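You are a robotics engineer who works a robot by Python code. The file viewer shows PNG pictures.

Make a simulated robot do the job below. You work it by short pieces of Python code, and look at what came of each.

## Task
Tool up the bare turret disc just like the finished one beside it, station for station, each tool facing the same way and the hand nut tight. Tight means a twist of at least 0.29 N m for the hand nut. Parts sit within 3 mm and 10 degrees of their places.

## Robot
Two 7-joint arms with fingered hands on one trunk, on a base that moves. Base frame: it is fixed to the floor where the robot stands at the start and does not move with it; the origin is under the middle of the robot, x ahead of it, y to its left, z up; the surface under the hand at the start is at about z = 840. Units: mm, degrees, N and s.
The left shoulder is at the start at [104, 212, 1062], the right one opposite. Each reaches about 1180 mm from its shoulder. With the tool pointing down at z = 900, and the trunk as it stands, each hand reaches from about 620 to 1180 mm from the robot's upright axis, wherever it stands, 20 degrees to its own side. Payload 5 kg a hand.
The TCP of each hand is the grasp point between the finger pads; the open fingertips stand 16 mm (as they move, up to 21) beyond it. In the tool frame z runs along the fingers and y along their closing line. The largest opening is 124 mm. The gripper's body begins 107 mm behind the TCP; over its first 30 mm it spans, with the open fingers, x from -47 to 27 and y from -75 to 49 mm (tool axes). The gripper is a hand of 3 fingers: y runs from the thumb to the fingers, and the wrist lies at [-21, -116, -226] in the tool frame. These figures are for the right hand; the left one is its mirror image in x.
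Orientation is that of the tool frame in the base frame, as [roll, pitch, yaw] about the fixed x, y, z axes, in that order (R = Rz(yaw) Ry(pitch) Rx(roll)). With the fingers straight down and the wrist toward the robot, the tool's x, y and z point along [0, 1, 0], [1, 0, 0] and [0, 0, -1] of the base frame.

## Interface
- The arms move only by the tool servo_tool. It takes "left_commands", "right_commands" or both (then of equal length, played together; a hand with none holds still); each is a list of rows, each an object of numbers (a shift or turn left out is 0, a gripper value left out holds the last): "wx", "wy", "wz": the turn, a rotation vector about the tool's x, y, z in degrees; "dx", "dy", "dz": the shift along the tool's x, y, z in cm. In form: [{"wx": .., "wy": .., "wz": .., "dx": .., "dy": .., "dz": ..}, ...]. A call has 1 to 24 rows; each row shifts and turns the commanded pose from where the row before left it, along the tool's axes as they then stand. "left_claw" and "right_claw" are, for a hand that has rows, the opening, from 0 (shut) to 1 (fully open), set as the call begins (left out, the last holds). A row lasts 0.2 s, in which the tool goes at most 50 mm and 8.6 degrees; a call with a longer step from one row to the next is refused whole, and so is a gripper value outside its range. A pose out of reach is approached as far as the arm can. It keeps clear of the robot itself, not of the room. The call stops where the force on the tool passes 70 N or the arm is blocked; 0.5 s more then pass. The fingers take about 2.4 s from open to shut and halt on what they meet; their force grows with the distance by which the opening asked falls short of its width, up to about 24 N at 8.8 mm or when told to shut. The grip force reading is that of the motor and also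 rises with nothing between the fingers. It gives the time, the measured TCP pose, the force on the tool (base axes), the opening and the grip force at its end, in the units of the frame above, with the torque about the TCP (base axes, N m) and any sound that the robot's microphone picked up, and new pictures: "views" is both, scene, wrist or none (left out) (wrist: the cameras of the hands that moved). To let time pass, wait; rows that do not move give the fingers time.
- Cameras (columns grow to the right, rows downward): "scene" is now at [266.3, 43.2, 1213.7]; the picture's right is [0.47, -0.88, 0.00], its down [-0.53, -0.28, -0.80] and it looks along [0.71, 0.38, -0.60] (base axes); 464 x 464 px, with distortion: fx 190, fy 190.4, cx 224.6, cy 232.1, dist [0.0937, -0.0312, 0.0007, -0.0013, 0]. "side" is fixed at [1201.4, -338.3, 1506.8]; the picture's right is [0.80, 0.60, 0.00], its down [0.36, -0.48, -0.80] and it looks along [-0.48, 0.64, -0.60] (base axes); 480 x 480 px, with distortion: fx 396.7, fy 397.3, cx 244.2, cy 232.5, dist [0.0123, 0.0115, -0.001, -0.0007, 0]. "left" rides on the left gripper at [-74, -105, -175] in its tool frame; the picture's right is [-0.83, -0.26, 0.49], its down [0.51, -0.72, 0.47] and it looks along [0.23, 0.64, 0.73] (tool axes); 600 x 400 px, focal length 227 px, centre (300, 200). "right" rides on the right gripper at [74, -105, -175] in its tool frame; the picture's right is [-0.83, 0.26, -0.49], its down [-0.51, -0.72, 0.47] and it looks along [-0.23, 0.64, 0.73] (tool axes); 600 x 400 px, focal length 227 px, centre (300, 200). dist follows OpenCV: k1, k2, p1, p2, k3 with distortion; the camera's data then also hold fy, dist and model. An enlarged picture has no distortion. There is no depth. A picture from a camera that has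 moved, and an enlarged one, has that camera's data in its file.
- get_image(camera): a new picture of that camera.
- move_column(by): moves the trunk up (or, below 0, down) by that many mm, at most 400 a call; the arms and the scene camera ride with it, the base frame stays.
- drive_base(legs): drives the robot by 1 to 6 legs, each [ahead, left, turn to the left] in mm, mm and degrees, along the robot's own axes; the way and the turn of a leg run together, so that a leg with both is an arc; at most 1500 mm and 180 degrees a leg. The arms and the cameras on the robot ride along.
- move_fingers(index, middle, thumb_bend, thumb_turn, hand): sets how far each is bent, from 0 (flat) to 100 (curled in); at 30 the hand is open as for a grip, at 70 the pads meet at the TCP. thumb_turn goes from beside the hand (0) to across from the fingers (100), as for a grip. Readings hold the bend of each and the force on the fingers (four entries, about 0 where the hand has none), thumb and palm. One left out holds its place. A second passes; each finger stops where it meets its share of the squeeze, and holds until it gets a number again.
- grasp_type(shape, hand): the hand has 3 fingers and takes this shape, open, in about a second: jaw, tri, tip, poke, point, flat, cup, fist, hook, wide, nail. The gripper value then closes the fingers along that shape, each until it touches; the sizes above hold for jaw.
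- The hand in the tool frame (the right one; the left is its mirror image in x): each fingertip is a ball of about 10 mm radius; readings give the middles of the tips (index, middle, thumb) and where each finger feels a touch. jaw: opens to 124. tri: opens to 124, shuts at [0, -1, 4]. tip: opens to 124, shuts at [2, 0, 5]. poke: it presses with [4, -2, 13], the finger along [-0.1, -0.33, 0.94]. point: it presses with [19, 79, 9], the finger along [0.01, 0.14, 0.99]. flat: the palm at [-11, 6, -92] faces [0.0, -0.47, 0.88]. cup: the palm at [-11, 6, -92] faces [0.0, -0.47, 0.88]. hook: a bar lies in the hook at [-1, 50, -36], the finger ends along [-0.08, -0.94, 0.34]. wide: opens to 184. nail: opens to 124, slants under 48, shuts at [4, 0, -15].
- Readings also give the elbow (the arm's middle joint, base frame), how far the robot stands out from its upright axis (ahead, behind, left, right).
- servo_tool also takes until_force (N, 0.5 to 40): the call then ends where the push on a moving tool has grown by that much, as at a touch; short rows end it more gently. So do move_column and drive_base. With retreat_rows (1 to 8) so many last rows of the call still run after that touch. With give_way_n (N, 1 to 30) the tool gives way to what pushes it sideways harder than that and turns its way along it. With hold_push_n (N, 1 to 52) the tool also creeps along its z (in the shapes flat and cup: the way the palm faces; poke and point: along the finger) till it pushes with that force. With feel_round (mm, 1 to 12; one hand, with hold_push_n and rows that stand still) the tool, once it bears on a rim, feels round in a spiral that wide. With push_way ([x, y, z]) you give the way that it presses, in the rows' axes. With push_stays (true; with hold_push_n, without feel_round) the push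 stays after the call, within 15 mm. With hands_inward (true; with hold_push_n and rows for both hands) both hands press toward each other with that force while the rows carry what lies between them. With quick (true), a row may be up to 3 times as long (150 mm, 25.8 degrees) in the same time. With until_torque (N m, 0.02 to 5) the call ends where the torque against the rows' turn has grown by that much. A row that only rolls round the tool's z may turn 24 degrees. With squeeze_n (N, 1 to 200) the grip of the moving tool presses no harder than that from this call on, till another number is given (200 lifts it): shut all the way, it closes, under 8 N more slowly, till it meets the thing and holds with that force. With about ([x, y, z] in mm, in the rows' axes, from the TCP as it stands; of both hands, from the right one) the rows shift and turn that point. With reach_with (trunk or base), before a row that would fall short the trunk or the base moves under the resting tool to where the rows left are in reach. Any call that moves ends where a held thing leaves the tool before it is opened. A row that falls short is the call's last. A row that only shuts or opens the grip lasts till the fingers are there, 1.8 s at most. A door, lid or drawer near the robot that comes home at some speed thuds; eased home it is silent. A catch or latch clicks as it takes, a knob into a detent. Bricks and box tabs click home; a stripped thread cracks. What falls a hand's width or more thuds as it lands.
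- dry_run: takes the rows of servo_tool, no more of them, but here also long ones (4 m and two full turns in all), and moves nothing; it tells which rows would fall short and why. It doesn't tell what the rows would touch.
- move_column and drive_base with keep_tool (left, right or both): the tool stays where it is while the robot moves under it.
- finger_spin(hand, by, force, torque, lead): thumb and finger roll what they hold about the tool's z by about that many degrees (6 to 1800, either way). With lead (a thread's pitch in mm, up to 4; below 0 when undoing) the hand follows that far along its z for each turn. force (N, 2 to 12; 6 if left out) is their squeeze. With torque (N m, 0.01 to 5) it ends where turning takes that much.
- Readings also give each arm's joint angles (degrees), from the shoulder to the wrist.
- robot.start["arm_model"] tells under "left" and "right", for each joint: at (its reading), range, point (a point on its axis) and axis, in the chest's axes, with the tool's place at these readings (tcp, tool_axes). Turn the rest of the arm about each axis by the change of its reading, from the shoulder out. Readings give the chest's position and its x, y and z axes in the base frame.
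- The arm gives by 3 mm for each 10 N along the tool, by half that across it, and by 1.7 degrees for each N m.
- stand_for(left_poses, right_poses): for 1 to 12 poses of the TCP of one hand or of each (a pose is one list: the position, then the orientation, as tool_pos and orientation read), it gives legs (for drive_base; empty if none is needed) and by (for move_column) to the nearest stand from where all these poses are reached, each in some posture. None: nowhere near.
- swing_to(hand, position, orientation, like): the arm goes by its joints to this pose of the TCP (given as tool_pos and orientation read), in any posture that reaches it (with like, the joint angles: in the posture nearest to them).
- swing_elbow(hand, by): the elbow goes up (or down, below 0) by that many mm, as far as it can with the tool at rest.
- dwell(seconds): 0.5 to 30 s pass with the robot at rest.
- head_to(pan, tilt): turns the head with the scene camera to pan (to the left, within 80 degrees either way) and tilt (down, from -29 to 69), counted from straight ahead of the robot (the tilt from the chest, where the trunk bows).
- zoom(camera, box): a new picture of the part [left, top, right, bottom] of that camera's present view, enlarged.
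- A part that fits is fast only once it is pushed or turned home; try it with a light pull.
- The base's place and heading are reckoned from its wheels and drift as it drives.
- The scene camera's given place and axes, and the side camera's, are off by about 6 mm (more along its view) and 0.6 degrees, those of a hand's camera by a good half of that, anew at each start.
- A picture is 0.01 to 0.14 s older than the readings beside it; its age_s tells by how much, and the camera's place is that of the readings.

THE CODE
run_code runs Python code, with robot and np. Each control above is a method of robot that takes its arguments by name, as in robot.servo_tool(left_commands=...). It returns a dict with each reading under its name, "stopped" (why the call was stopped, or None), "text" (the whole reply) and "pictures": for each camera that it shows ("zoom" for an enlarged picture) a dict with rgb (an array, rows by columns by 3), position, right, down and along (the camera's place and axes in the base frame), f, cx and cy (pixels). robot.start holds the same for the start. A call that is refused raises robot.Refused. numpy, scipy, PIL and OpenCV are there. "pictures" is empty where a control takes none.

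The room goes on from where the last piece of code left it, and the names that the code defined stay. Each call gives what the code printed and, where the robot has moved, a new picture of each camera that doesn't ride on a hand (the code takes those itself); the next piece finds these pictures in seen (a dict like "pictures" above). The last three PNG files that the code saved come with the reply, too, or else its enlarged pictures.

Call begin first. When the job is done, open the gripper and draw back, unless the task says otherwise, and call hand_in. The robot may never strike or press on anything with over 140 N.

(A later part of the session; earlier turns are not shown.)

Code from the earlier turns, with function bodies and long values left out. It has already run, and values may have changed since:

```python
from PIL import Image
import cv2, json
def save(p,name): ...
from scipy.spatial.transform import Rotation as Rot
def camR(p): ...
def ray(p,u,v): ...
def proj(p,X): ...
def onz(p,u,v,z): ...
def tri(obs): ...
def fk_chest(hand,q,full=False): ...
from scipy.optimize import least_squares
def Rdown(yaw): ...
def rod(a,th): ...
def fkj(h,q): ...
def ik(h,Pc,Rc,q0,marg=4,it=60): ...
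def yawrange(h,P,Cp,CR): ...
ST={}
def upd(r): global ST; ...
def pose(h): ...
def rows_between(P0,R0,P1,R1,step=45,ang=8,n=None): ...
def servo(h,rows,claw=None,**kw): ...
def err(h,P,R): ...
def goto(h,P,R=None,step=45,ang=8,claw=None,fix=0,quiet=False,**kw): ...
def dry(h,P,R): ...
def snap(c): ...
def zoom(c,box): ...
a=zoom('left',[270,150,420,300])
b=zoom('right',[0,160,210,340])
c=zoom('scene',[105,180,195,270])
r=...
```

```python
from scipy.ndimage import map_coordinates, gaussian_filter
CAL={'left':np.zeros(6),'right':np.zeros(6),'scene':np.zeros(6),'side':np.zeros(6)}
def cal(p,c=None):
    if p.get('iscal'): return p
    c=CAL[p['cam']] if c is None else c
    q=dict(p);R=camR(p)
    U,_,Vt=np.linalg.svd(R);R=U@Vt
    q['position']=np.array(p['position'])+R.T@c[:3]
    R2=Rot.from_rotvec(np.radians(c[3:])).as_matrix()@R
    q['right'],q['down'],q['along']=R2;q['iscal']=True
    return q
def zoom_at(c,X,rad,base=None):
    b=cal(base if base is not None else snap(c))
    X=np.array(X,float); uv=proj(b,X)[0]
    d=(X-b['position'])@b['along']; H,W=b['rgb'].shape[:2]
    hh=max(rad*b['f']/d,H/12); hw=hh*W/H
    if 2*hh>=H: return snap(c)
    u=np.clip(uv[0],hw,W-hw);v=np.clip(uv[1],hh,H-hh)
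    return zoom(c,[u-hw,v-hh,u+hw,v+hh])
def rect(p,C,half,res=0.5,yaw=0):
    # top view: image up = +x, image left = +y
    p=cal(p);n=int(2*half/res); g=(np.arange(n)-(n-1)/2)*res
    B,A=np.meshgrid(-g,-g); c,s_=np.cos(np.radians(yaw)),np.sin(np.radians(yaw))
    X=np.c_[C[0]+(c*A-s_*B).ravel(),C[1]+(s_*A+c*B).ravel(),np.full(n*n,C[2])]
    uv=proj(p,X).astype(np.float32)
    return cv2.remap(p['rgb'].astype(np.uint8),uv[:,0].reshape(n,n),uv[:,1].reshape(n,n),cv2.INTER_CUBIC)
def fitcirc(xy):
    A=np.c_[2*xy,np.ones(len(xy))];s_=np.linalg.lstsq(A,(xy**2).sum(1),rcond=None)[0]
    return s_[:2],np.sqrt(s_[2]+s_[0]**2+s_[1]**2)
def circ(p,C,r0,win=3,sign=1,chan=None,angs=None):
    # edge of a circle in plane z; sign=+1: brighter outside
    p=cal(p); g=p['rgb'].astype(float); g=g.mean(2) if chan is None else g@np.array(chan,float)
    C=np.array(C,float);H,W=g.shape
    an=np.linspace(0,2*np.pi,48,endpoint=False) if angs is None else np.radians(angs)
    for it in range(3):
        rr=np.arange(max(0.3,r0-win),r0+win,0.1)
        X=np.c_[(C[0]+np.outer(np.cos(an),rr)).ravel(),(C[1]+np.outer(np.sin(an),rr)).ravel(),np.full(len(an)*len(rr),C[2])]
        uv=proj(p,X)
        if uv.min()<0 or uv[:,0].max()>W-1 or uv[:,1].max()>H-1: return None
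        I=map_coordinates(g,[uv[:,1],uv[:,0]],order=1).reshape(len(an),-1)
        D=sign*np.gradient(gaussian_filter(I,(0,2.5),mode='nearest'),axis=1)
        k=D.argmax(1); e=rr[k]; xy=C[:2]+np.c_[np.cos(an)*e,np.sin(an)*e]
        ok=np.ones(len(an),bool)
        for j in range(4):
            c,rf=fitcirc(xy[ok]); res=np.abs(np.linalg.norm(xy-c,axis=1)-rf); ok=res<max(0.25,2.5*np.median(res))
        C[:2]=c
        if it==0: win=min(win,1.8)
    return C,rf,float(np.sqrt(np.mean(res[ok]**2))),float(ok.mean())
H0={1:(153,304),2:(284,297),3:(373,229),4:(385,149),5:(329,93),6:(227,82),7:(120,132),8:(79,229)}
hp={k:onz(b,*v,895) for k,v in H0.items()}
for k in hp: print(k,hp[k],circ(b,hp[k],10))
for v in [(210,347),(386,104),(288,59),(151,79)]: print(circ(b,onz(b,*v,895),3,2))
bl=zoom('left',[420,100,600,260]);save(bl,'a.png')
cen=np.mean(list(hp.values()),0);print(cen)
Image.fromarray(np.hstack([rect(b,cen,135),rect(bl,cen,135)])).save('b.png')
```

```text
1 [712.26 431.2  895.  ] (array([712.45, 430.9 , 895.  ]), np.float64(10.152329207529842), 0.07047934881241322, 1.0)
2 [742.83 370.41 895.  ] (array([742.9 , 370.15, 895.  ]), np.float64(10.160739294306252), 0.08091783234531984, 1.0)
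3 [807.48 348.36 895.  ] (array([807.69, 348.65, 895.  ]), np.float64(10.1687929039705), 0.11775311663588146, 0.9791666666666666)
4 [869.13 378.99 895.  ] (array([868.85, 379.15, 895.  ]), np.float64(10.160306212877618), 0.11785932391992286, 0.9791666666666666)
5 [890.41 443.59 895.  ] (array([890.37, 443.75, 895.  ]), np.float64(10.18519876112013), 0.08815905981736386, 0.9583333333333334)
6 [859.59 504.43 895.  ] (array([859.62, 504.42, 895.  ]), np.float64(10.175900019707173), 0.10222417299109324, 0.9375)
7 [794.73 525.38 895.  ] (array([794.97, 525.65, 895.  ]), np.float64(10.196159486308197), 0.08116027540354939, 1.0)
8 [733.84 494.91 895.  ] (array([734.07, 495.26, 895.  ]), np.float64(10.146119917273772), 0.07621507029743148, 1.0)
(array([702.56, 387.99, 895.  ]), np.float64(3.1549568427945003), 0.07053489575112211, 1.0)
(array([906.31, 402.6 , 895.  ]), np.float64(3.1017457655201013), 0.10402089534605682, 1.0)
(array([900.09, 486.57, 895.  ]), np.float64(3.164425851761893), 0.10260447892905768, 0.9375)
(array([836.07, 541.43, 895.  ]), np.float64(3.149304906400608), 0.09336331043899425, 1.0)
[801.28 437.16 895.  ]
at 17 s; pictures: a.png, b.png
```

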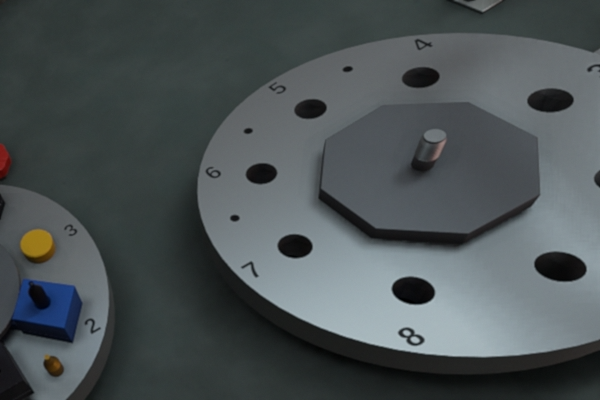

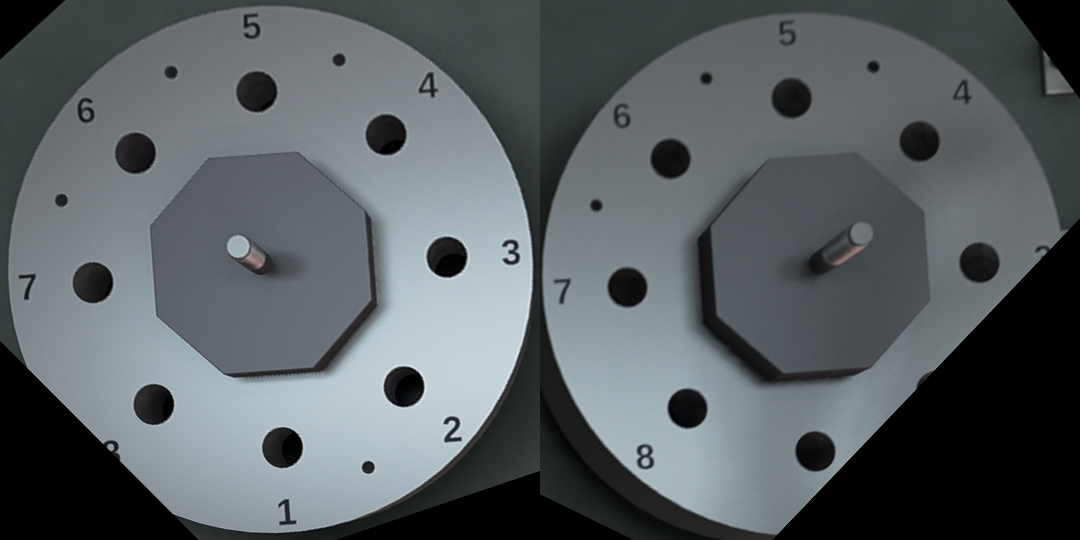

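```python
DC=np.array([801.3,437.0,895.])
def Rt(yaw,tx=0,ty=0):
    return Rdown(90+yaw)@Rot.from_euler('xy',[tx,ty],degrees=True).as_matrix()
def settle(t=0.6): return upd(robot.dwell(seconds=t))
goto('left',[720,900,1200],Rt(0))
VR=[]
for yaw,tx,ty,T in [(0,0,0,(160,0,200)),(-35,0,0,(160,20,220)),(-70,0,0,(160,0,200)),(-20,-18,0,(150,60,260)),(0,15,-10,(200,40,200)),(40,0,0,(160,0,200)),(80,0,0,(160,20,220)),(40,0,18,(130,-20,280))]:
    R=Rt(yaw,tx,ty);P=DC-R@np.array(T,float)
    t=dry('right',P,R)
    if not t.startswith('every') or P[2]<1060: print('skip',yaw,P,t);continue
    r=goto('right',P,R)
    if r['stopped']: break
    settle()
    p=zoom_at('right',DC,115);VR.append(p);print(ST['right_joint angles'],ST['chest position'])
def mosaic(ims,name,cols=2,scale=1):
    ims=[(i['rgb'] if isinstance(i,dict) else i).astype(np.uint8) for i in ims]
    H=max(i.shape[0] for i in ims);W=max(i.shape[1] for i in ims);rows=(len(ims)+cols-1)//cols
    M=np.zeros((rows*H,cols*W,3),np.uint8)
    for k,i in enumerate(ims): M[(k//cols)*H:(k//cols)*H+i.shape[0],(k%cols)*W:(k%cols)*W+i.shape[1]]=i
    if scale!=1: M=cv2.resize(M,None,fx=scale,fy=scale,interpolation=cv2.INTER_AREA if scale<1 else cv2.INTER_CUBIC)
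    Image.fromarray(M).save(name)
mosaic(VR,'a.png',3,0.6)
```

```text
left at [719.0, 900.1, 1199.3] [-179.9, -0.1, 90.0] err [ 1.  -0.1  0.7] [-0.1 -0.1 -0. ] F [-0.2, -0.5, -0.5]
right at [801.5, 276.4, 1095.8] [180.0, 0.2, 90.0] err [-0.2  0.6 -0.8] [ 0.2 -0.  -0. ] F [0.2, 0.1, 0.9]
[104.4, 42.8, -54.5, 107.6, 54.2, -95.8, 51.3] [77.2, 440.2, 1211.3]
right at [695.0, 317.4, 1115.2] [-179.9, -0.2, 54.9] err [-1.86  0.01 -0.2 ] [-0.22  0.03  0.1 ] F [-0.4, 0.5, -0.8]
[124.3, 40.8, -77.3, 119.4, 64.3, -114.7, 103.8] [77.2, 439.0, 1214.4]
right at [650.4, 381.1, 1092.8] [179.8, 0.1, 19.8] err [0.55 1.18 2.2 ] [ 0.22 -0.03  0.2 ] F [-0.7, 0.3, 0.2]
[142.6, 26.5, -100.7, 113.1, 91.8, -115.4, 151.2] [77.4, 439.5, 1212.9]
right at [618.6, 342.8, 1121.2] [161.8, -0.1, 70.0] err [2.28 0.24 2.53] [-0.03  0.22  0.  ] F [0.8, 0.0, -0.1]
[155.0, 38.7, -110.3, 139.0, 61.0, -97.4, 117.8] [76.8, 439.6, 1216.0]
right at [814.5, 273.7, 1132.2] [-164.7, 9.9, 90.1] err [-0.07  1.68 -2.02] [-0.1  -0.3  -0.05] F [0.3, 0.0, -0.3]
[145.5, 37.4, -106.1, 91.8, 87.0, -83.6, 51.3] [76.7, 441.4, 1214.6]
right at [907.6, 314.7, 1092.3] [-179.9, 0.2, 129.7] err [-3.45 -0.27  2.7 ] [0.22 0.05 0.3 ] F [0.5, -0.1, -0.4]
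[133.0, 39.8, -95.7, 81.9, 97.5, -57.0, 2.8] [78.2, 440.2, 1209.0]
right at [954.6, 391.3, 1117.1] [179.8, -0.1, 170.0] err [ 0.8  -1.78 -2.1 ] [-0.21 -0.06  0.  ] F [0.2, -0.4, 0.2]
[127.5, 20.1, -85.2, 47.1, 119.4, -77.1, -52.8] [77.1, 439.7, 1210.2]
right at [951.1, 288.5, 1119.6] [-179.8, -18.0, 129.9] err [0.61 0.36 1.52] [ 0.12 -0.15  0.04] F [-0.6, 0.5, 0.3]
[128.7, 34.1, -88.6, 58.3, 118.1, -67.0, -12.4] [77.9, 440.2, 1206.5]
at 36 s; pictures: scene, side, a.png
```

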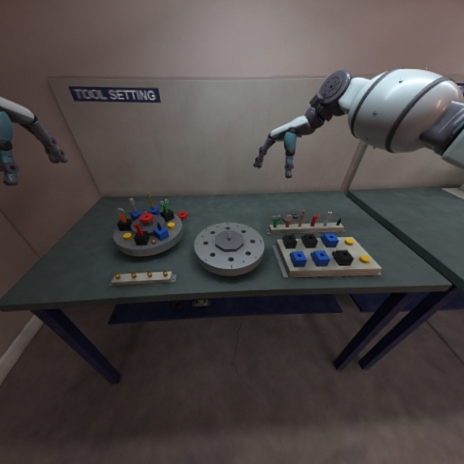

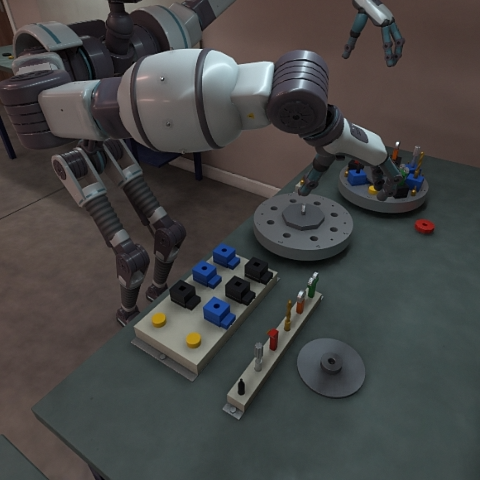

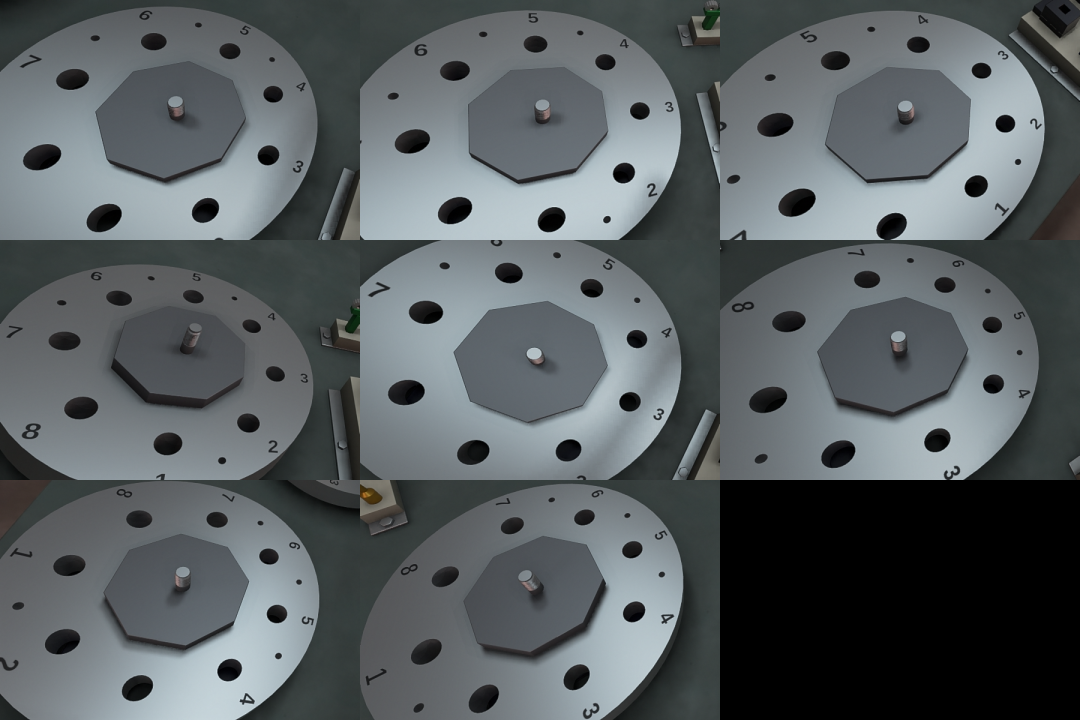

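```python
goto('right',[800,50,1150],Rt(0))
VL=[]
for yaw,tx,ty,T in [(0,0,0,(-160,0,220)),(35,0,0,(-160,20,220)),(60,0,0,(-160,0,200)),(20,-18,0,(-150,60,260)),(0,15,10,(-200,40,200)),(-40,0,0,(-160,0,230)),(-80,0,0,(-160,20,230)),(-40,0,-18,(-130,-20,290))]:
    R=Rt(yaw,tx,ty);P=DC-R@np.array(T,float)
    t=dry('left',P,R)
    if not t.startswith('every') or P[2]<1080: print('skip',yaw,P,t);continue
    r=goto('left',P,R)
    if r['stopped']: break
    settle()
    p=zoom_at('left',DC,115);VL.append(p);print(ST['left_joint angles'],ST['chest position'])
mosaic(VL,'a.png',3,0.6)
```

```text
right at [800.3, 51.3, 1149.2] [179.7, -0.2, 89.8] err [-0.3 -1.3  0.8] [-0.2  0.3  0.2] F [-0.1, -0.2, 0.3]
left at [800.9, 597.5, 1116.0] [-179.9, -0.1, 90.0] err [ 0.4 -0.5 -1. ] [-0.1 -0.1 -0. ] F [0.2, 0.2, -0.2]
[-19.9, 139.9, 53.7, 106.4, 82.1, -56.4, 67.3] [77.5, 439.9, 1212.9]
left at [692.2, 556.6, 1113.4] [179.8, 0.1, 124.9] err [ 0.94 -0.01  1.6 ] [-0.03  0.22  0.1 ] F [-0.1, -0.7, -0.4]
[-22.3, 144.5, 64.1, 118.7, 80.9, -87.8, 112.6] [78.2, 440.5, 1210.8]
skip 60 [ 662.74  517.   1095.  ] left hand would fall short: row 9, 10, 11, 12 (row 9: joint 2, 6 at its end (1 is at the shoulder); short by 5.0 mm and 2.0 degrees; another posture of the arm reaches the last pose; with reach_with the robot looks for a place from which the rows are in reach)
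left fingertips at the last pose, as now bent (base frame): [[707.0, 573.0, 1092.0], [685.0, 587.0, 1091.0], [627.0, 454.0, 1095.0]]
left at [621.5, 529.5, 1126.0] [162.1, 0.5, 110.1] err [-0.62  1.46 -2.27] [ 0.5   0.08 -0.1 ] F [0.6, 0.2, 0.4]
[-21.2, 144.4, 66.6, 137.4, 63.1, -93.3, 119.1] [77.5, 439.7, 1213.5]
left at [815.7, 599.0, 1126.5] [-165.1, -10.3, 90.0] err [-1.27 -0.38  3.68] [-0.3   0.1   0.02] F [0.0, 0.0, 0.9]
[-30.3, 145.9, 67.1, 91.3, 90.6, -78.9, 51.9] [78.0, 440.3, 1215.2]
left at [902.4, 559.4, 1126.7] [-180.0, -0.3, 49.7] err [ 1.75  0.17 -1.7 ] [-0.23  0.19  0.3 ] F [-1.1, -0.6, 0.6]
[-42.5, 142.8, 80.0, 80.3, 102.5, -56.2, 1.6] [76.3, 440.3, 1213.5]
skip -80 [ 955.4   484.48 1125.  ] left hand would fall short: row 4, 5, 6, 7, 8, 9, 10, 11, 12 (row 4: joint 2 at its end (1 is at the shoulder); short by 4.0 mm and 2.0 degrees; another posture of the arm reaches the last pose; with reach_with the robot looks for a place from which the rows are in reach)
left fingertips at the last pose, as now bent (base frame): [[960.0, 413.0, 1124.0], [984.0, 416.0, 1122.0], [943.0, 555.0, 1125.0]]
skip -40 [ 953.7   587.5  1130.63] left hand would fall short: row 11, 12 (row 11: joint 2 at its end (1 is at the shoulder); short by 5.0 mm and 1.0 degrees; another posture of the arm reaches the last pose; with reach_with the robot looks for a place from which the rows are in reach)
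left fingertips at the last pose, as now bent (base frame): [[1002.0, 534.0, 1131.0], [1018.0, 551.0, 1122.0], [898.0, 633.0, 1130.0]]
at 52 s; pictures: scene, side, a.png
```

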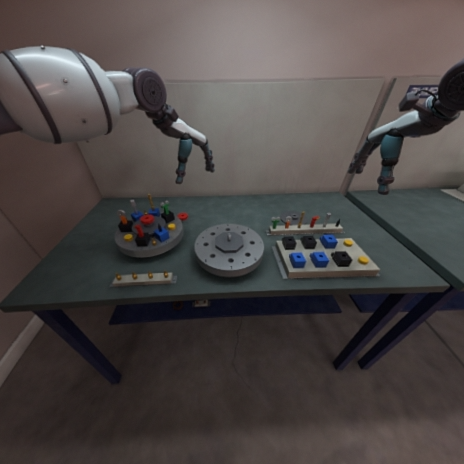

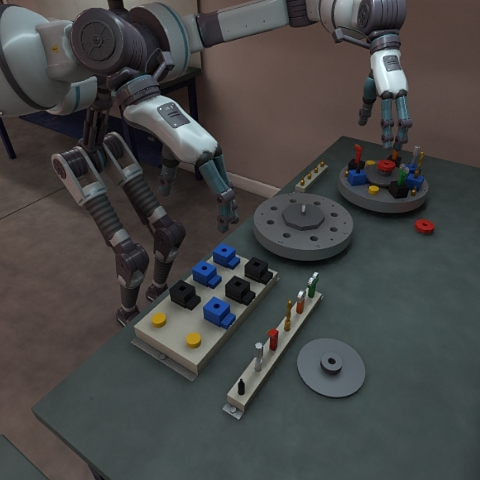

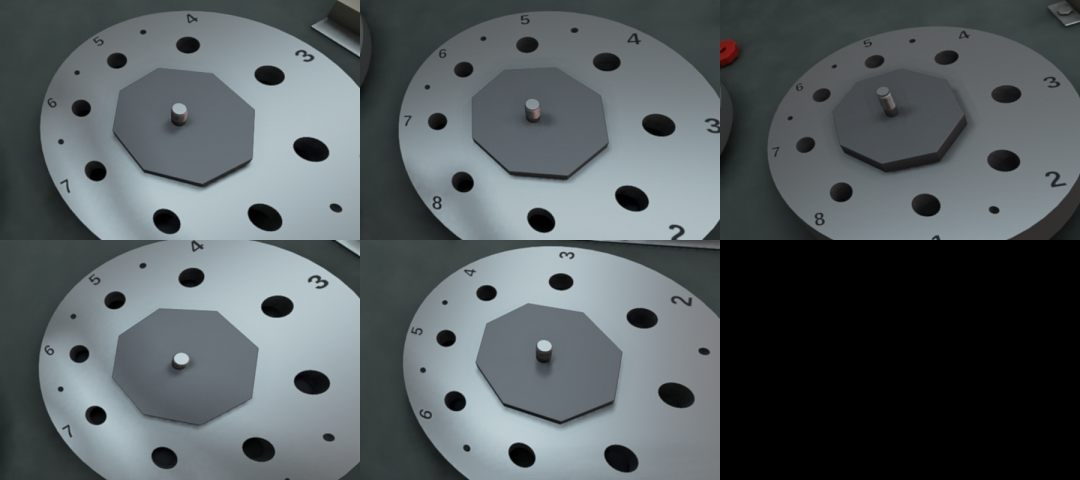

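```python
goto('left',[820,800,1260],Rt(-10))
print(ST['left_joint angles'],ST['right_joint angles'])
try:
    r=upd(robot.swing_to(hand='left',position=[820,800,1250],orientation=[180,0,80],like=[115,35,-60,95,65,-90,40]))
    print(r['text'])
except robot.Refused as e: print('refused',e)
```

```text
left at [818.6, 800.7, 1262.6] [-179.9, 0.2, 79.9] err [ 1.4 -0.7 -2.6] [ 0.18 -0.13  0.1 ] F [-0.6, 1.0, -0.3]
[-26.9, 122.8, 77.4, 89.3, 94.4, -71.5, 22.4] [146.0, 66.0, -103.0, 100.8, 80.5, -68.6, 37.9]
time_s: 64.4
left_tool_pos: [819.5, 800.5, 1250.4]
left_orientation: [179.9, 0.0, 80.1]
left_wrist_force: [-0.6, 0.3, 0.1]
left_moment: [0.01, 0.01, -0.01]
left_opening: 123.8
left_gripper_force: 0.1
left_shape: jaw
left_bend: [30.0, 30.0, 30.0, 97.0]
left_finger forces: [0.0, 0.0, 0.0, 0.0, 0.0, 0.0]
left_fingertips: [[-9.2, 71.2, 4.1], [16.1, 72.2, 4.8], [0.4, -71.6, 1.2]]
left_joint angles: [125.8, 56.2, -64.7, 90.5, 78.9, -86.0, 22.3]
left_elbow: [377.5, 1034.7, 1252.8]
right_tool_pos: [798.7, 51.1, 1149.7]
right_orientation: [179.7, -0.2, 89.8]
right_wrist_force: [-0.1, 0.5, 0.1]
right_moment: [0.0, 0.04, -0.02]
right_opening: 124.0
right_gripper_force: 0.1
right_shape: jaw
right_bend: [30.0, 30.0, 30.0, 97.0]
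right_finger forces: [0.0, 0.0, 0.0, 0.0, 0.0, 0.0]
right_fingertips: [[9.2, 71.3, 4.8], [-16.2, 72.2, 5.7], [0.5, -72.2, 2.2]]
right_joint angles: [147.0, 65.9, -104.3, 100.8, 80.8, -68.2, 37.9]
right_elbow: [307.4, -191.1, 1301.7]
trunk travel left (down, up): [-399.0, 165.0]
robot x, y, heading: [16.9, 438.1, 0.6]
stands out: [906.0, 271.0, 681.0, 719.0]
chest position: [76.3, 440.7, 1215.4]
chest axes: [[0.8684, 0.008, -0.4958], [-0.0092, 1.0, 0.0], [0.4957, 0.0045, 0.8685]]
head pan, tilt: [0.0, 37.9]
at 64 s; pictures: scene, side
```

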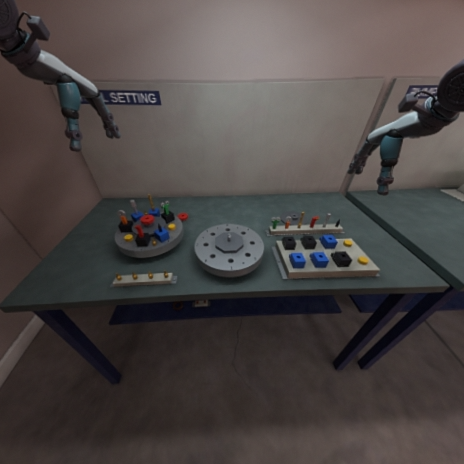

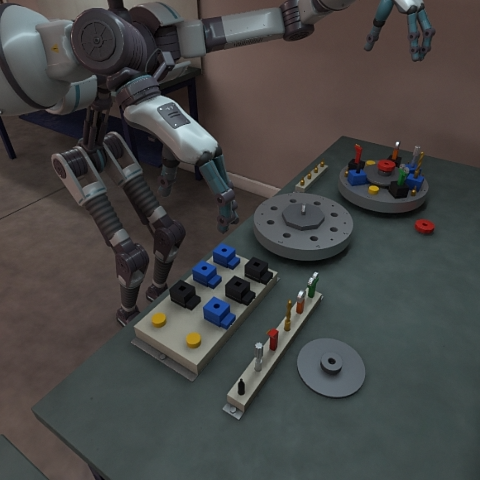

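```python
for yaw,tx,ty,T in [(-40,0,-18,(-130,-20,290)),(-80,0,0,(-160,20,230)),(0,0,0,(-160,0,220)),(60,0,0,(-160,0,200))]:
    R=Rt(yaw,tx,ty);P=DC-R@np.array(T,float)
    t=dry('left',P,R)
    if not t.startswith('every') or P[2]<1080: print('skip',yaw,P,t);continue
    r=goto('left',P,R,quiet=True)
    if r['stopped']: break
    settle()
    p=zoom_at('left',DC,115);VL.append(p)
def discpts(d):
    cx,cy,z,th,Rh,Rs=d
    pts={}
    for k in range(1,9):
        a=np.radians(th+45*(k-1)); pts[k]=np.array([cx+Rh*np.cos(a),cy+Rh*np.sin(a),z])
    for k in (1.5,4.5,5.5,6.5):
        a=np.radians(th+45*(k-1)); pts[k]=np.array([cx+Rs*np.cos(a),cy+Rs*np.sin(a),z])
    return pts
D=np.array([801.3,437.0,895,184.1,89,110.3])
def detect(p,D,win=6):
    pts=discpts(D);out={};offs=[]
    for k in range(1,9):
        c=circ(p,pts[k],10.1,win)
        if c is not None: c=circ(p,c[0],10.1,3)
        if c is not None and c[2]<0.25 and c[3]>0.7 and abs(c[1]-10.1)<0.5: out[k]=proj(cal(p),c[0])[0];offs.append(c[0]-pts[k])
    if not offs: return out
    off=np.mean(offs,0)
    for k in (1.5,4.5,5.5,6.5):
        c=circ(p,pts[k]+off,3.1,2)
        if c is not None and c[2]<0.25 and c[3]>0.7 and abs(c[1]-3.1)<0.4: out[k]=proj(cal(p),c[0])[0]
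    return out
views=VR+VL
obs=[detect(p,D) for p in views]; print([len(o) for o in obs])
def resid(x):
    pts=discpts(x[:6]);cs={'right':x[6:12],'left':x[12:18]};out=[]
    for p,o in zip(views,obs):
        q=cal(p,cs[p['cam']])
        for k,uv in o.items():
            d=(pts[k]-q['position'])@q['along']; out+=list((proj(q,pts[k])[0]-uv)*d/q['f'])
    return np.r_[out,x[6:9]/20,x[12:15]/20,x[9:12]/2,x[15:18]/2]
sol=least_squares(resid,np.r_[D,np.zeros(12)])
print(sol.x[:6],sol.x[6:12],sol.x[12:],np.sqrt(np.mean(sol.fun**2)))
i=0
for p,o in zip(views,obs):
    e=sol.fun[i:i+2*len(o)].reshape(-1,2);i+=2*len(o); print(p['cam'],e.mean(0),e.std(0))
print(np.sqrt(np.diag(np.linalg.inv(sol.jac.T@sol.jac))))
```

```text
left at [951.2, 589.6, 1131.8] [179.9, 18.1, 49.7] err [ 2.5  -2.1  -1.17] [0.14 0.01 0.27] F [0.2, 0.3, -0.3]
[10, 12, 11, 12, 11, 11, 0, 11, 12, 11, 12, 12, 12, 11, 11, 12, 6]
[796.12 441.5  897.47 184.11  88.99 110.15] [ 2.06 -1.76 -1.19  0.52  0.94 -0.16] [-1.27 -0.59 -6.6   0.21  0.21  0.05] 0.6516541086441974
right [1.08 0.11] [0.16 0.21]
right [-0.54 -0.66] [0.12 0.22]
right [-0.01  0.59] [0.28 0.22]
right [0.16 0.43] [0.3 0.4]
right [ 0.45 -0.65] [0.54 0.41]
right [-0.59 -0.05] [0.1  0.12]
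code16:44: RuntimeWarning: Mean of empty slice.
  e=sol.fun[i:i+2*len(o)].reshape(-1,2);i+=2*len(o); print(p['cam'],e.mean(0),e.std(0))
numpy/_core/_methods.py:136: RuntimeWarning: invalid value encountered in divide
  ret = um.true_divide(
numpy/_core/_methods.py:222: RuntimeWarning: Degrees of freedom <= 0 for slice
  ret = _var(a, axis=axis, dtype=dtype, out=out, ddof=ddof,
numpy/_core/_methods.py:180: RuntimeWarning: invalid value encountered in divide
  arrmean = um.true_divide(arrmean, div, out=arrmean,
numpy/_core/_methods.py:211: RuntimeWarning: invalid value encountered in divide
  ret = um.true_divide(
right [nan nan] [nan nan]
right [-0.41  0.27] [0.08 0.17]
left [-0.3  -0.95] [0.15 0.08]
left [ 0.07 -0.35] [0.18 0.09]
left [-0.93  0.56] [0.26 0.15]
left [-0.32  0.23] [0.21 0.26]
left [0.92 1.63] [0.3  0.11]
left [-0.07 -0.99] [0.3  0.07]
left [-0.5  -0.23] [0.23 0.12]
left [ 0.86 -0.08] [0.27 0.07]
left [0.45 0.08] [0.23 0.12]
[0.13 0.12 0.44 0.13 0.23 0.29 1.28 1.27 1.01 0.14 0.16 0.15 1.35 1.37 1.02 0.15 0.17 0.16]
at 76 s; pictures: scene, side, 123_zoom.png, 128_zoom.png, 133_zoom.png
```

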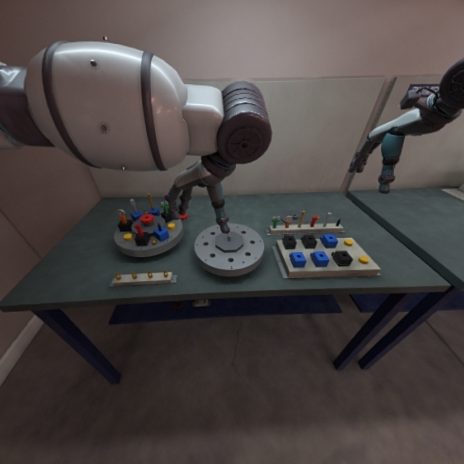

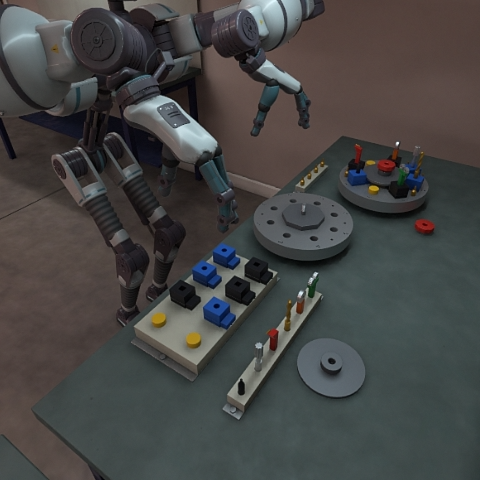

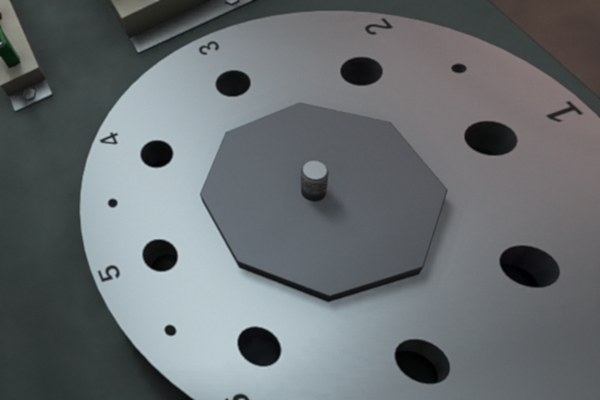

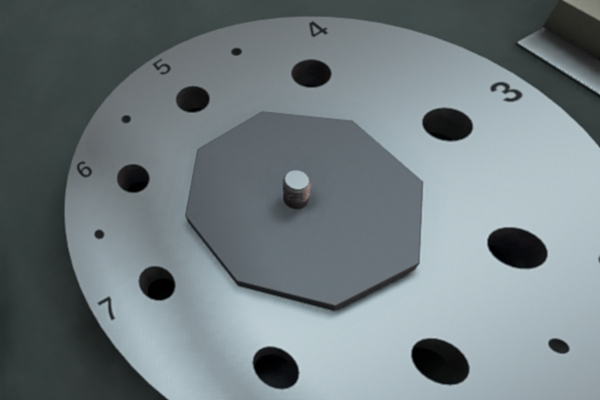

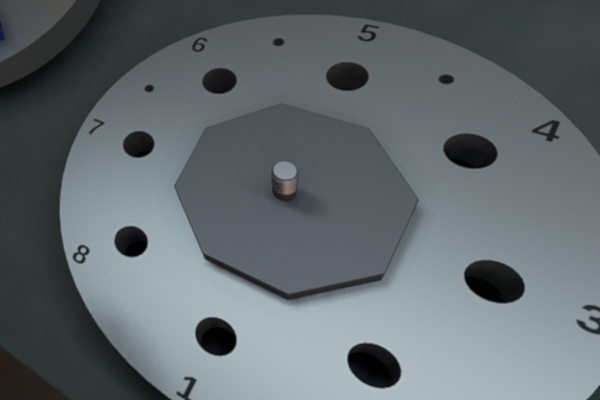

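```python
CAL['right']=sol.x[6:12].copy();CAL['left']=sol.x[12:18].copy();D=sol.x[:6].copy()
obs=[detect(p,D,3) for p in views]; print([len(o) for o in obs])
for h in ('right','left'):
    A=[]
    for p in views:
        if p['cam']!=h: continue
        P,R=p['tool'];M=camR(p)@R
        if not A: M0=M
        A.append(np.r_[R.T@(p['position']-P),np.degrees(Rot.from_matrix(M0.T@M).as_rotvec())])
    A=np.array(A);print(h);print(A);print(A.mean(0),A.std(0))
# PnP per view vs. reported
pts=discpts(D)
for p,o in zip(views,obs):
    def f(c):
        q=cal(p,CAL[p['cam']]+c); return np.concatenate([proj(q,pts[k])[0]-uv for k,uv in o.items()])
    so=least_squares(f,np.zeros(6)); print(p['cam'],so.x,np.sqrt(np.mean(so.fun**2)).round(2))
```

```text
[11, 12, 11, 12, 11, 12, 12, 12, 12, 11, 12, 12, 12, 11, 11, 12, 11]
right
[[  73.   -104.4  -174.33   -0.     -0.      0.  ]
 [  70.85 -105.71 -173.39    0.19    0.05    0.01]
 [  71.73 -104.21 -175.24    0.05   -0.13   -0.16]
 [  73.39 -104.05 -176.57   -0.14    0.04   -0.15]
 [  73.45 -104.46 -176.36   -0.06    0.13   -0.06]
 [  72.57 -105.84 -174.85    0.16    0.12   -0.01]
 [  73.53 -106.39 -174.46   -0.01    0.13   -0.1 ]
 [  72.14 -103.49 -175.48    0.11    0.09   -0.05]]
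[  72.58 -104.82 -175.09    0.04    0.05   -0.06] [0.9  0.96 1.   0.1  0.08 0.06]
left
[[ -75.4  -105.4  -173.05    0.      0.     -0.  ]
 [ -75.37 -104.76 -174.77   -0.18    0.07    0.07]
 [ -76.17 -106.21 -173.9    -0.01    0.1    -0.08]
 [ -74.61 -104.92 -175.74    0.03    0.04   -0.15]
 [ -74.61 -102.46 -175.76    0.04    0.04    0.05]
 [ -74.25 -104.82 -174.44   -0.03   -0.08   -0.02]
 [ -74.76 -104.37 -175.67   -0.11    0.08    0.07]
 [ -74.9  -103.69 -174.59   -0.03   -0.03    0.13]
 [ -73.95 -105.85 -175.3    -0.05    0.03    0.03]]
[ -74.89 -104.72 -174.8    -0.04    0.03    0.01] [0.63 1.07 0.87 0.07 0.05 0.08]
right [-1.08  0.93 -0.87 -0.21 -0.29  0.11] 0.04
right [-2.28  0.11 -2.17 -0.2  -0.34  0.08] 0.05
right [-2.68  1.68 -1.2  -0.25 -0.36  0.1 ] 0.05
right [-1.55  2.51 -2.67 -0.31 -0.33  0.01] 0.06
right [-2.45  0.69  0.47 -0.3  -0.27  0.1 ] 0.03
right [-1.91  0.85 -0.88 -0.17 -0.2   0.04] 0.07
right [-0.55  1.75 -0.69 -0.3  -0.24  0.04] 0.05
right [-1.32  1.39 -1.84 -0.19 -0.19 -0.01] 0.06
left [-3.31 -0.34  1.82  0.   -0.45  0.15] 0.05
left [-2.9  -0.35  1.35  0.04 -0.41  0.08] 0.04
left [-3.2  -0.36  1.54  0.14 -0.31  0.02] 0.07
left [-3.46  0.49  2.39  0.09 -0.52  0.2 ] 0.04
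left [-2.5   1.73  1.39  0.03 -0.46  0.09] 0.04
left [-3.47 -0.32  2.13  0.02 -0.45  0.17] 0.04
left [-2.47  0.55  2.18 -0.05 -0.37  0.07] 0.03
left [-2.76  0.58  2.55 -0.02 -0.58  0.12] 0.06
left [-1.82  0.03  3.17  0.08 -0.47  0.12] 0.04
at 76 s; pictures: none, as the robot has not moved
```

```python
def orth(R):
    U,_,Vt=np.linalg.svd(R);return U@Vt
NOM={}
for h in ('right','left'):
    ps=[p for p in views if p['cam']==h]
    t=np.mean([p['tool'][1].T@(p['position']-p['tool'][0]) for p in ps],0)
    M=orth(np.mean([camR(p)@p['tool'][1] for p in ps],0))
    NOM[h]=(t,M)
def fused(p):
    # average of camera reading and the tool reading carried to the camera
    if 'tool' not in p: return p
    t,M=NOM[p['cam']];P,R=p['tool'];q=dict(p)
    q['position']=(np.array(p['position'])+P+R@t)/2
    q['right'],q['down'],q['along']=orth(camR(p)+M@R.T)
    return q
nv=len(views)
fv=[fused(p) for p in views]
def resid2(x):
    pts=discpts(x[:6]);cs={'right':x[6:12],'left':x[12:18]};out=[]
    for i,(p,o) in enumerate(zip(fv,obs)):
        n=x[18+6*i:24+6*i]
        q=cal(p,cs[p['cam']]+n); ks=list(o)
        out+=list(((proj(q,[pts[k] for k in ks])-np.array([o[k] for k in ks]))/0.08).ravel())
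        out+=list(n[:3]/0.5)+list(n[3:]/0.05)
    return np.r_[out,x[6:9]/5,x[12:15]/5,x[9:12]/0.5,x[15:18]/0.5]
sol2=least_squares(resid2,np.r_[sol.x,np.zeros(6*nv)])
print(sol2.x[:6],sol2.x[6:12],sol2.x[12:18],np.sqrt(np.mean(sol2.fun**2)))
print(np.sqrt(np.diag(np.linalg.inv(sol2.jac.T@sol2.jac)))[:18])
print(sol2.x[18:].reshape(-1,6))
```

```text
[795.93 441.56 899.79 183.92  87.99 108.96] [-1.72 -0.83 -0.62  0.36  0.57 -0.24] [-2.92 -0.68 -2.11  0.16 -0.32  0.02] 0.5468938841974799
[0.2  0.2  0.7  0.07 0.26 0.32 0.81 0.46 1.14 0.04 0.04 0.05 0.83 0.46 1.15 0.04 0.04 0.05]
[[ 0.38 -0.07  0.3   0.    0.01  0.04]
 [ 0.09  0.13 -0.23 -0.03 -0.03  0.02]
 [ 0.13  0.34  0.14  0.02 -0.01 -0.04]
 [ 0.29 -0.38 -0.79  0.03 -0.04 -0.03]
 [-0.76 -0.47  0.92 -0.04  0.03  0.03]
 [-0.34 -0.12 -0.28  0.02  0.02  0.01]
 [ 0.35  0.41  0.19  0.01  0.01  0.02]
 [-0.16  0.15 -0.25  0.    0.02 -0.04]
 [ 0.21 -0.11 -0.11 -0.03  0.    0.02]
 [-0.08 -0.31 -0.73  0.03 -0.    0.01]
 [-0.15 -0.18  0.45  0.03  0.06 -0.05]
 [-0.56  0.1  -0.73 -0.   -0.02 -0.  ]
 [-0.2   0.39 -0.37 -0.01 -0.   -0.01]
 [ 0.09 -0.09  0.52  0.02  0.01  0.01]
 [ 0.04 -0.22  0.06 -0.04  0.02 -0.  ]
 [ 0.24 -0.02  0.47 -0.02 -0.05  0.01]
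 [ 0.38  0.43  0.41  0.03 -0.02  0.02]]
at 76 s; pictures: none, as the robot has not moved
```

```python
CAL['right']=sol2.x[6:12].copy();CAL['left']=sol2.x[12:18].copy();D=sol2.x[:6].copy();DC=D[:3].copy()
_snap,_zoom=snap,zoom
def snap(c): return fused(_snap(c))
def zoom(c,box): return fused(_zoom(c,box))
MC=np.array([888,762,900.])
VM=[]
for yaw,tx,ty,T in [(0,0,0,(-120,-10,210)),(-40,15,0,(-160,10,200)),(0,-25,0,(-150,60,230))]:
    R=Rt(yaw,tx,ty);P=MC-R@np.array(T,float)
    t=dry('left',P,R)
    if not t.startswith('every') or P[2]<1070: print('skip',yaw,P,t);continue
    r=goto('left',P,R,quiet=True)
    if r['stopped']: break
    settle()
    p=zoom_at('left',MC+[0,0,30],135);VM.append(p)
mosaic([cv2.resize(p['rgb'],None,fx=1.5,fy=1.5,interpolation=cv2.INTER_CUBIC) for p in VM],'a.png',2)
```

```text
left at [899.8, 883.5, 1105.9] [-179.4, 0.1, 89.9] err [-1.8 -1.5  4.1] [ 0.1 -0.6  0.1] F [1.3, 0.1, -0.4]
skip -40 [1023.1   857.5  1095.77] left hand would fall short: row 11, 12 (row 11: the arm is stretched; short by 7.0 mm and 2.0 degrees; no clear posture reaches the last pose from here; it does with the base 100.0 mm ahead and 0.0 to the left; it does with the tool turned by [22.0, -19.0, -8.0] degrees about the base axes; with reach_with the robot looks for a place from which the rows are in reach)
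left fingertips at the last pose, as now bent (base frame): [[1070.0, 806.0, 1074.0], [1086.0, 825.0, 1073.0], [970.0, 901.0, 1113.0]]
left at [735.7, 911.0, 1088.6] [154.5, -0.1, 90.1] err [ 0.72  1.   -5.51] [-0.1  0.5 -0.1] F [-0.7, -1.6, -0.2]
at 81 s; pictures: scene, side, a.png
```

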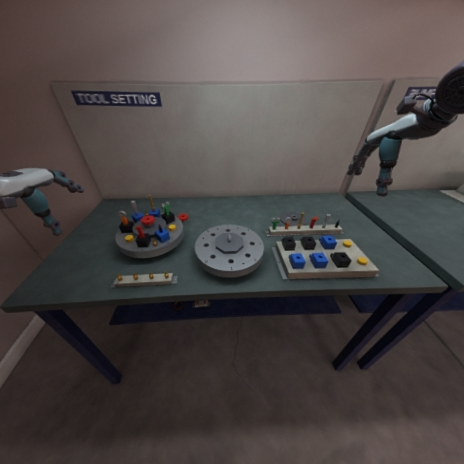

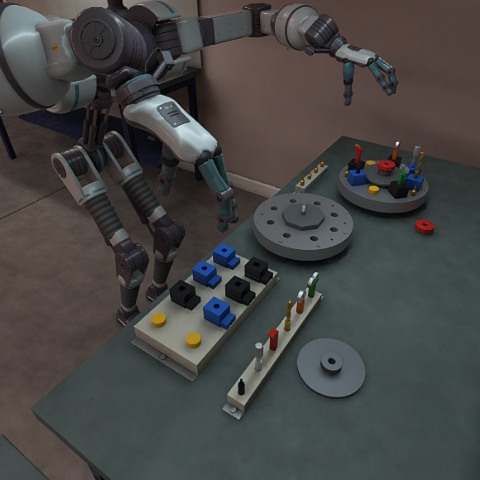

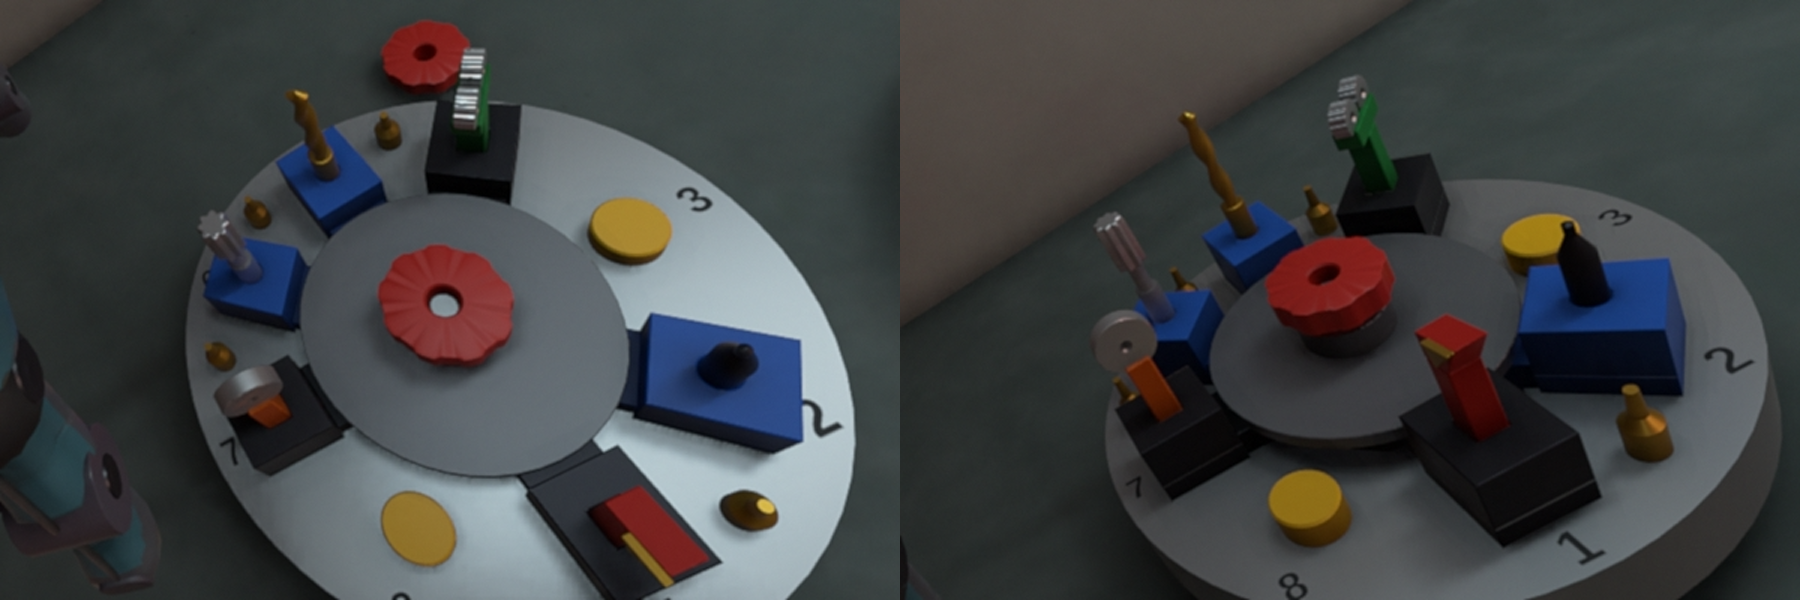

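```python
def stn(C,th,k,rad=88): 
    a=np.radians(th+45*(k-1)); return np.array([C[0]+rad*np.cos(a),C[1]+rad*np.sin(a),900.])
p=VM[0]
for nm,uv,z_ in [('plug3',(630/1.5,227/1.5),910),('plug8',(418/1.5,528/1.5),910),('nut',(445/1.5,300/1.5),955)]:
    print(nm,onz(cal(p),*uv,z_))
print(tri([(cal(VM[0]),630/1.5,227/1.5),(cal(VM[1]),(1540-900)/1.5,235/1.5)]))
print(tri([(cal(VM[0]),418/1.5,528/1.5),(cal(VM[1]),(1306-900)/1.5,498/1.5)]))
print(tri([(cal(VM[0]),445/1.5,300/1.5),(cal(VM[1]),(1325-900)/1.5,274/1.5)]))
MT=184
ims=[]
b0=snap('left')
for k in (1,4,7): ims.append(zoom_at('left',stn(MC,MT,k)+[0,0,60],45,b0))
TL1=ims[:]
goto('left',[930,800,1090],Rt(-10),quiet=True);settle()
b0=snap('left')
for k in (1,4,7): ims.append(zoom_at('left',stn(MC,MT,k)+[0,0,60],45,b0))
TL2=ims[3:]
mosaic(ims,'a.png',3)
ims=[zoom_at('side',stn(MC,MT,k)+[0,0,60],45) for k in (1,4,7)]+[zoom_at('scene',stn(MC,MT,k)+[0,0,60],45) for k in (1,4,7)]
mosaic(ims,'b.png',3)
```

```text
plug3 [889.13 679.17 910.  ]
plug8 [816.3  825.07 910.  ]
nut [882.15 767.   955.  ]
(array([888.44, 680.61, 912.92]), [0.4, 0.4])
(array([816.14, 825.12, 912.84]), [0.2, 0.2])
(array([882.62, 767.34, 953.53]), [0.5, 0.5])
left at [930.6, 799.6, 1085.6] [-179.7, 0.3, 80.0] err [-0.6  0.4  4.4] [ 0.24 -0.35  0.  ] F [0.5, 0.1, -0.5]
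at 83 s; pictures: scene, side, a.png, b.png
```

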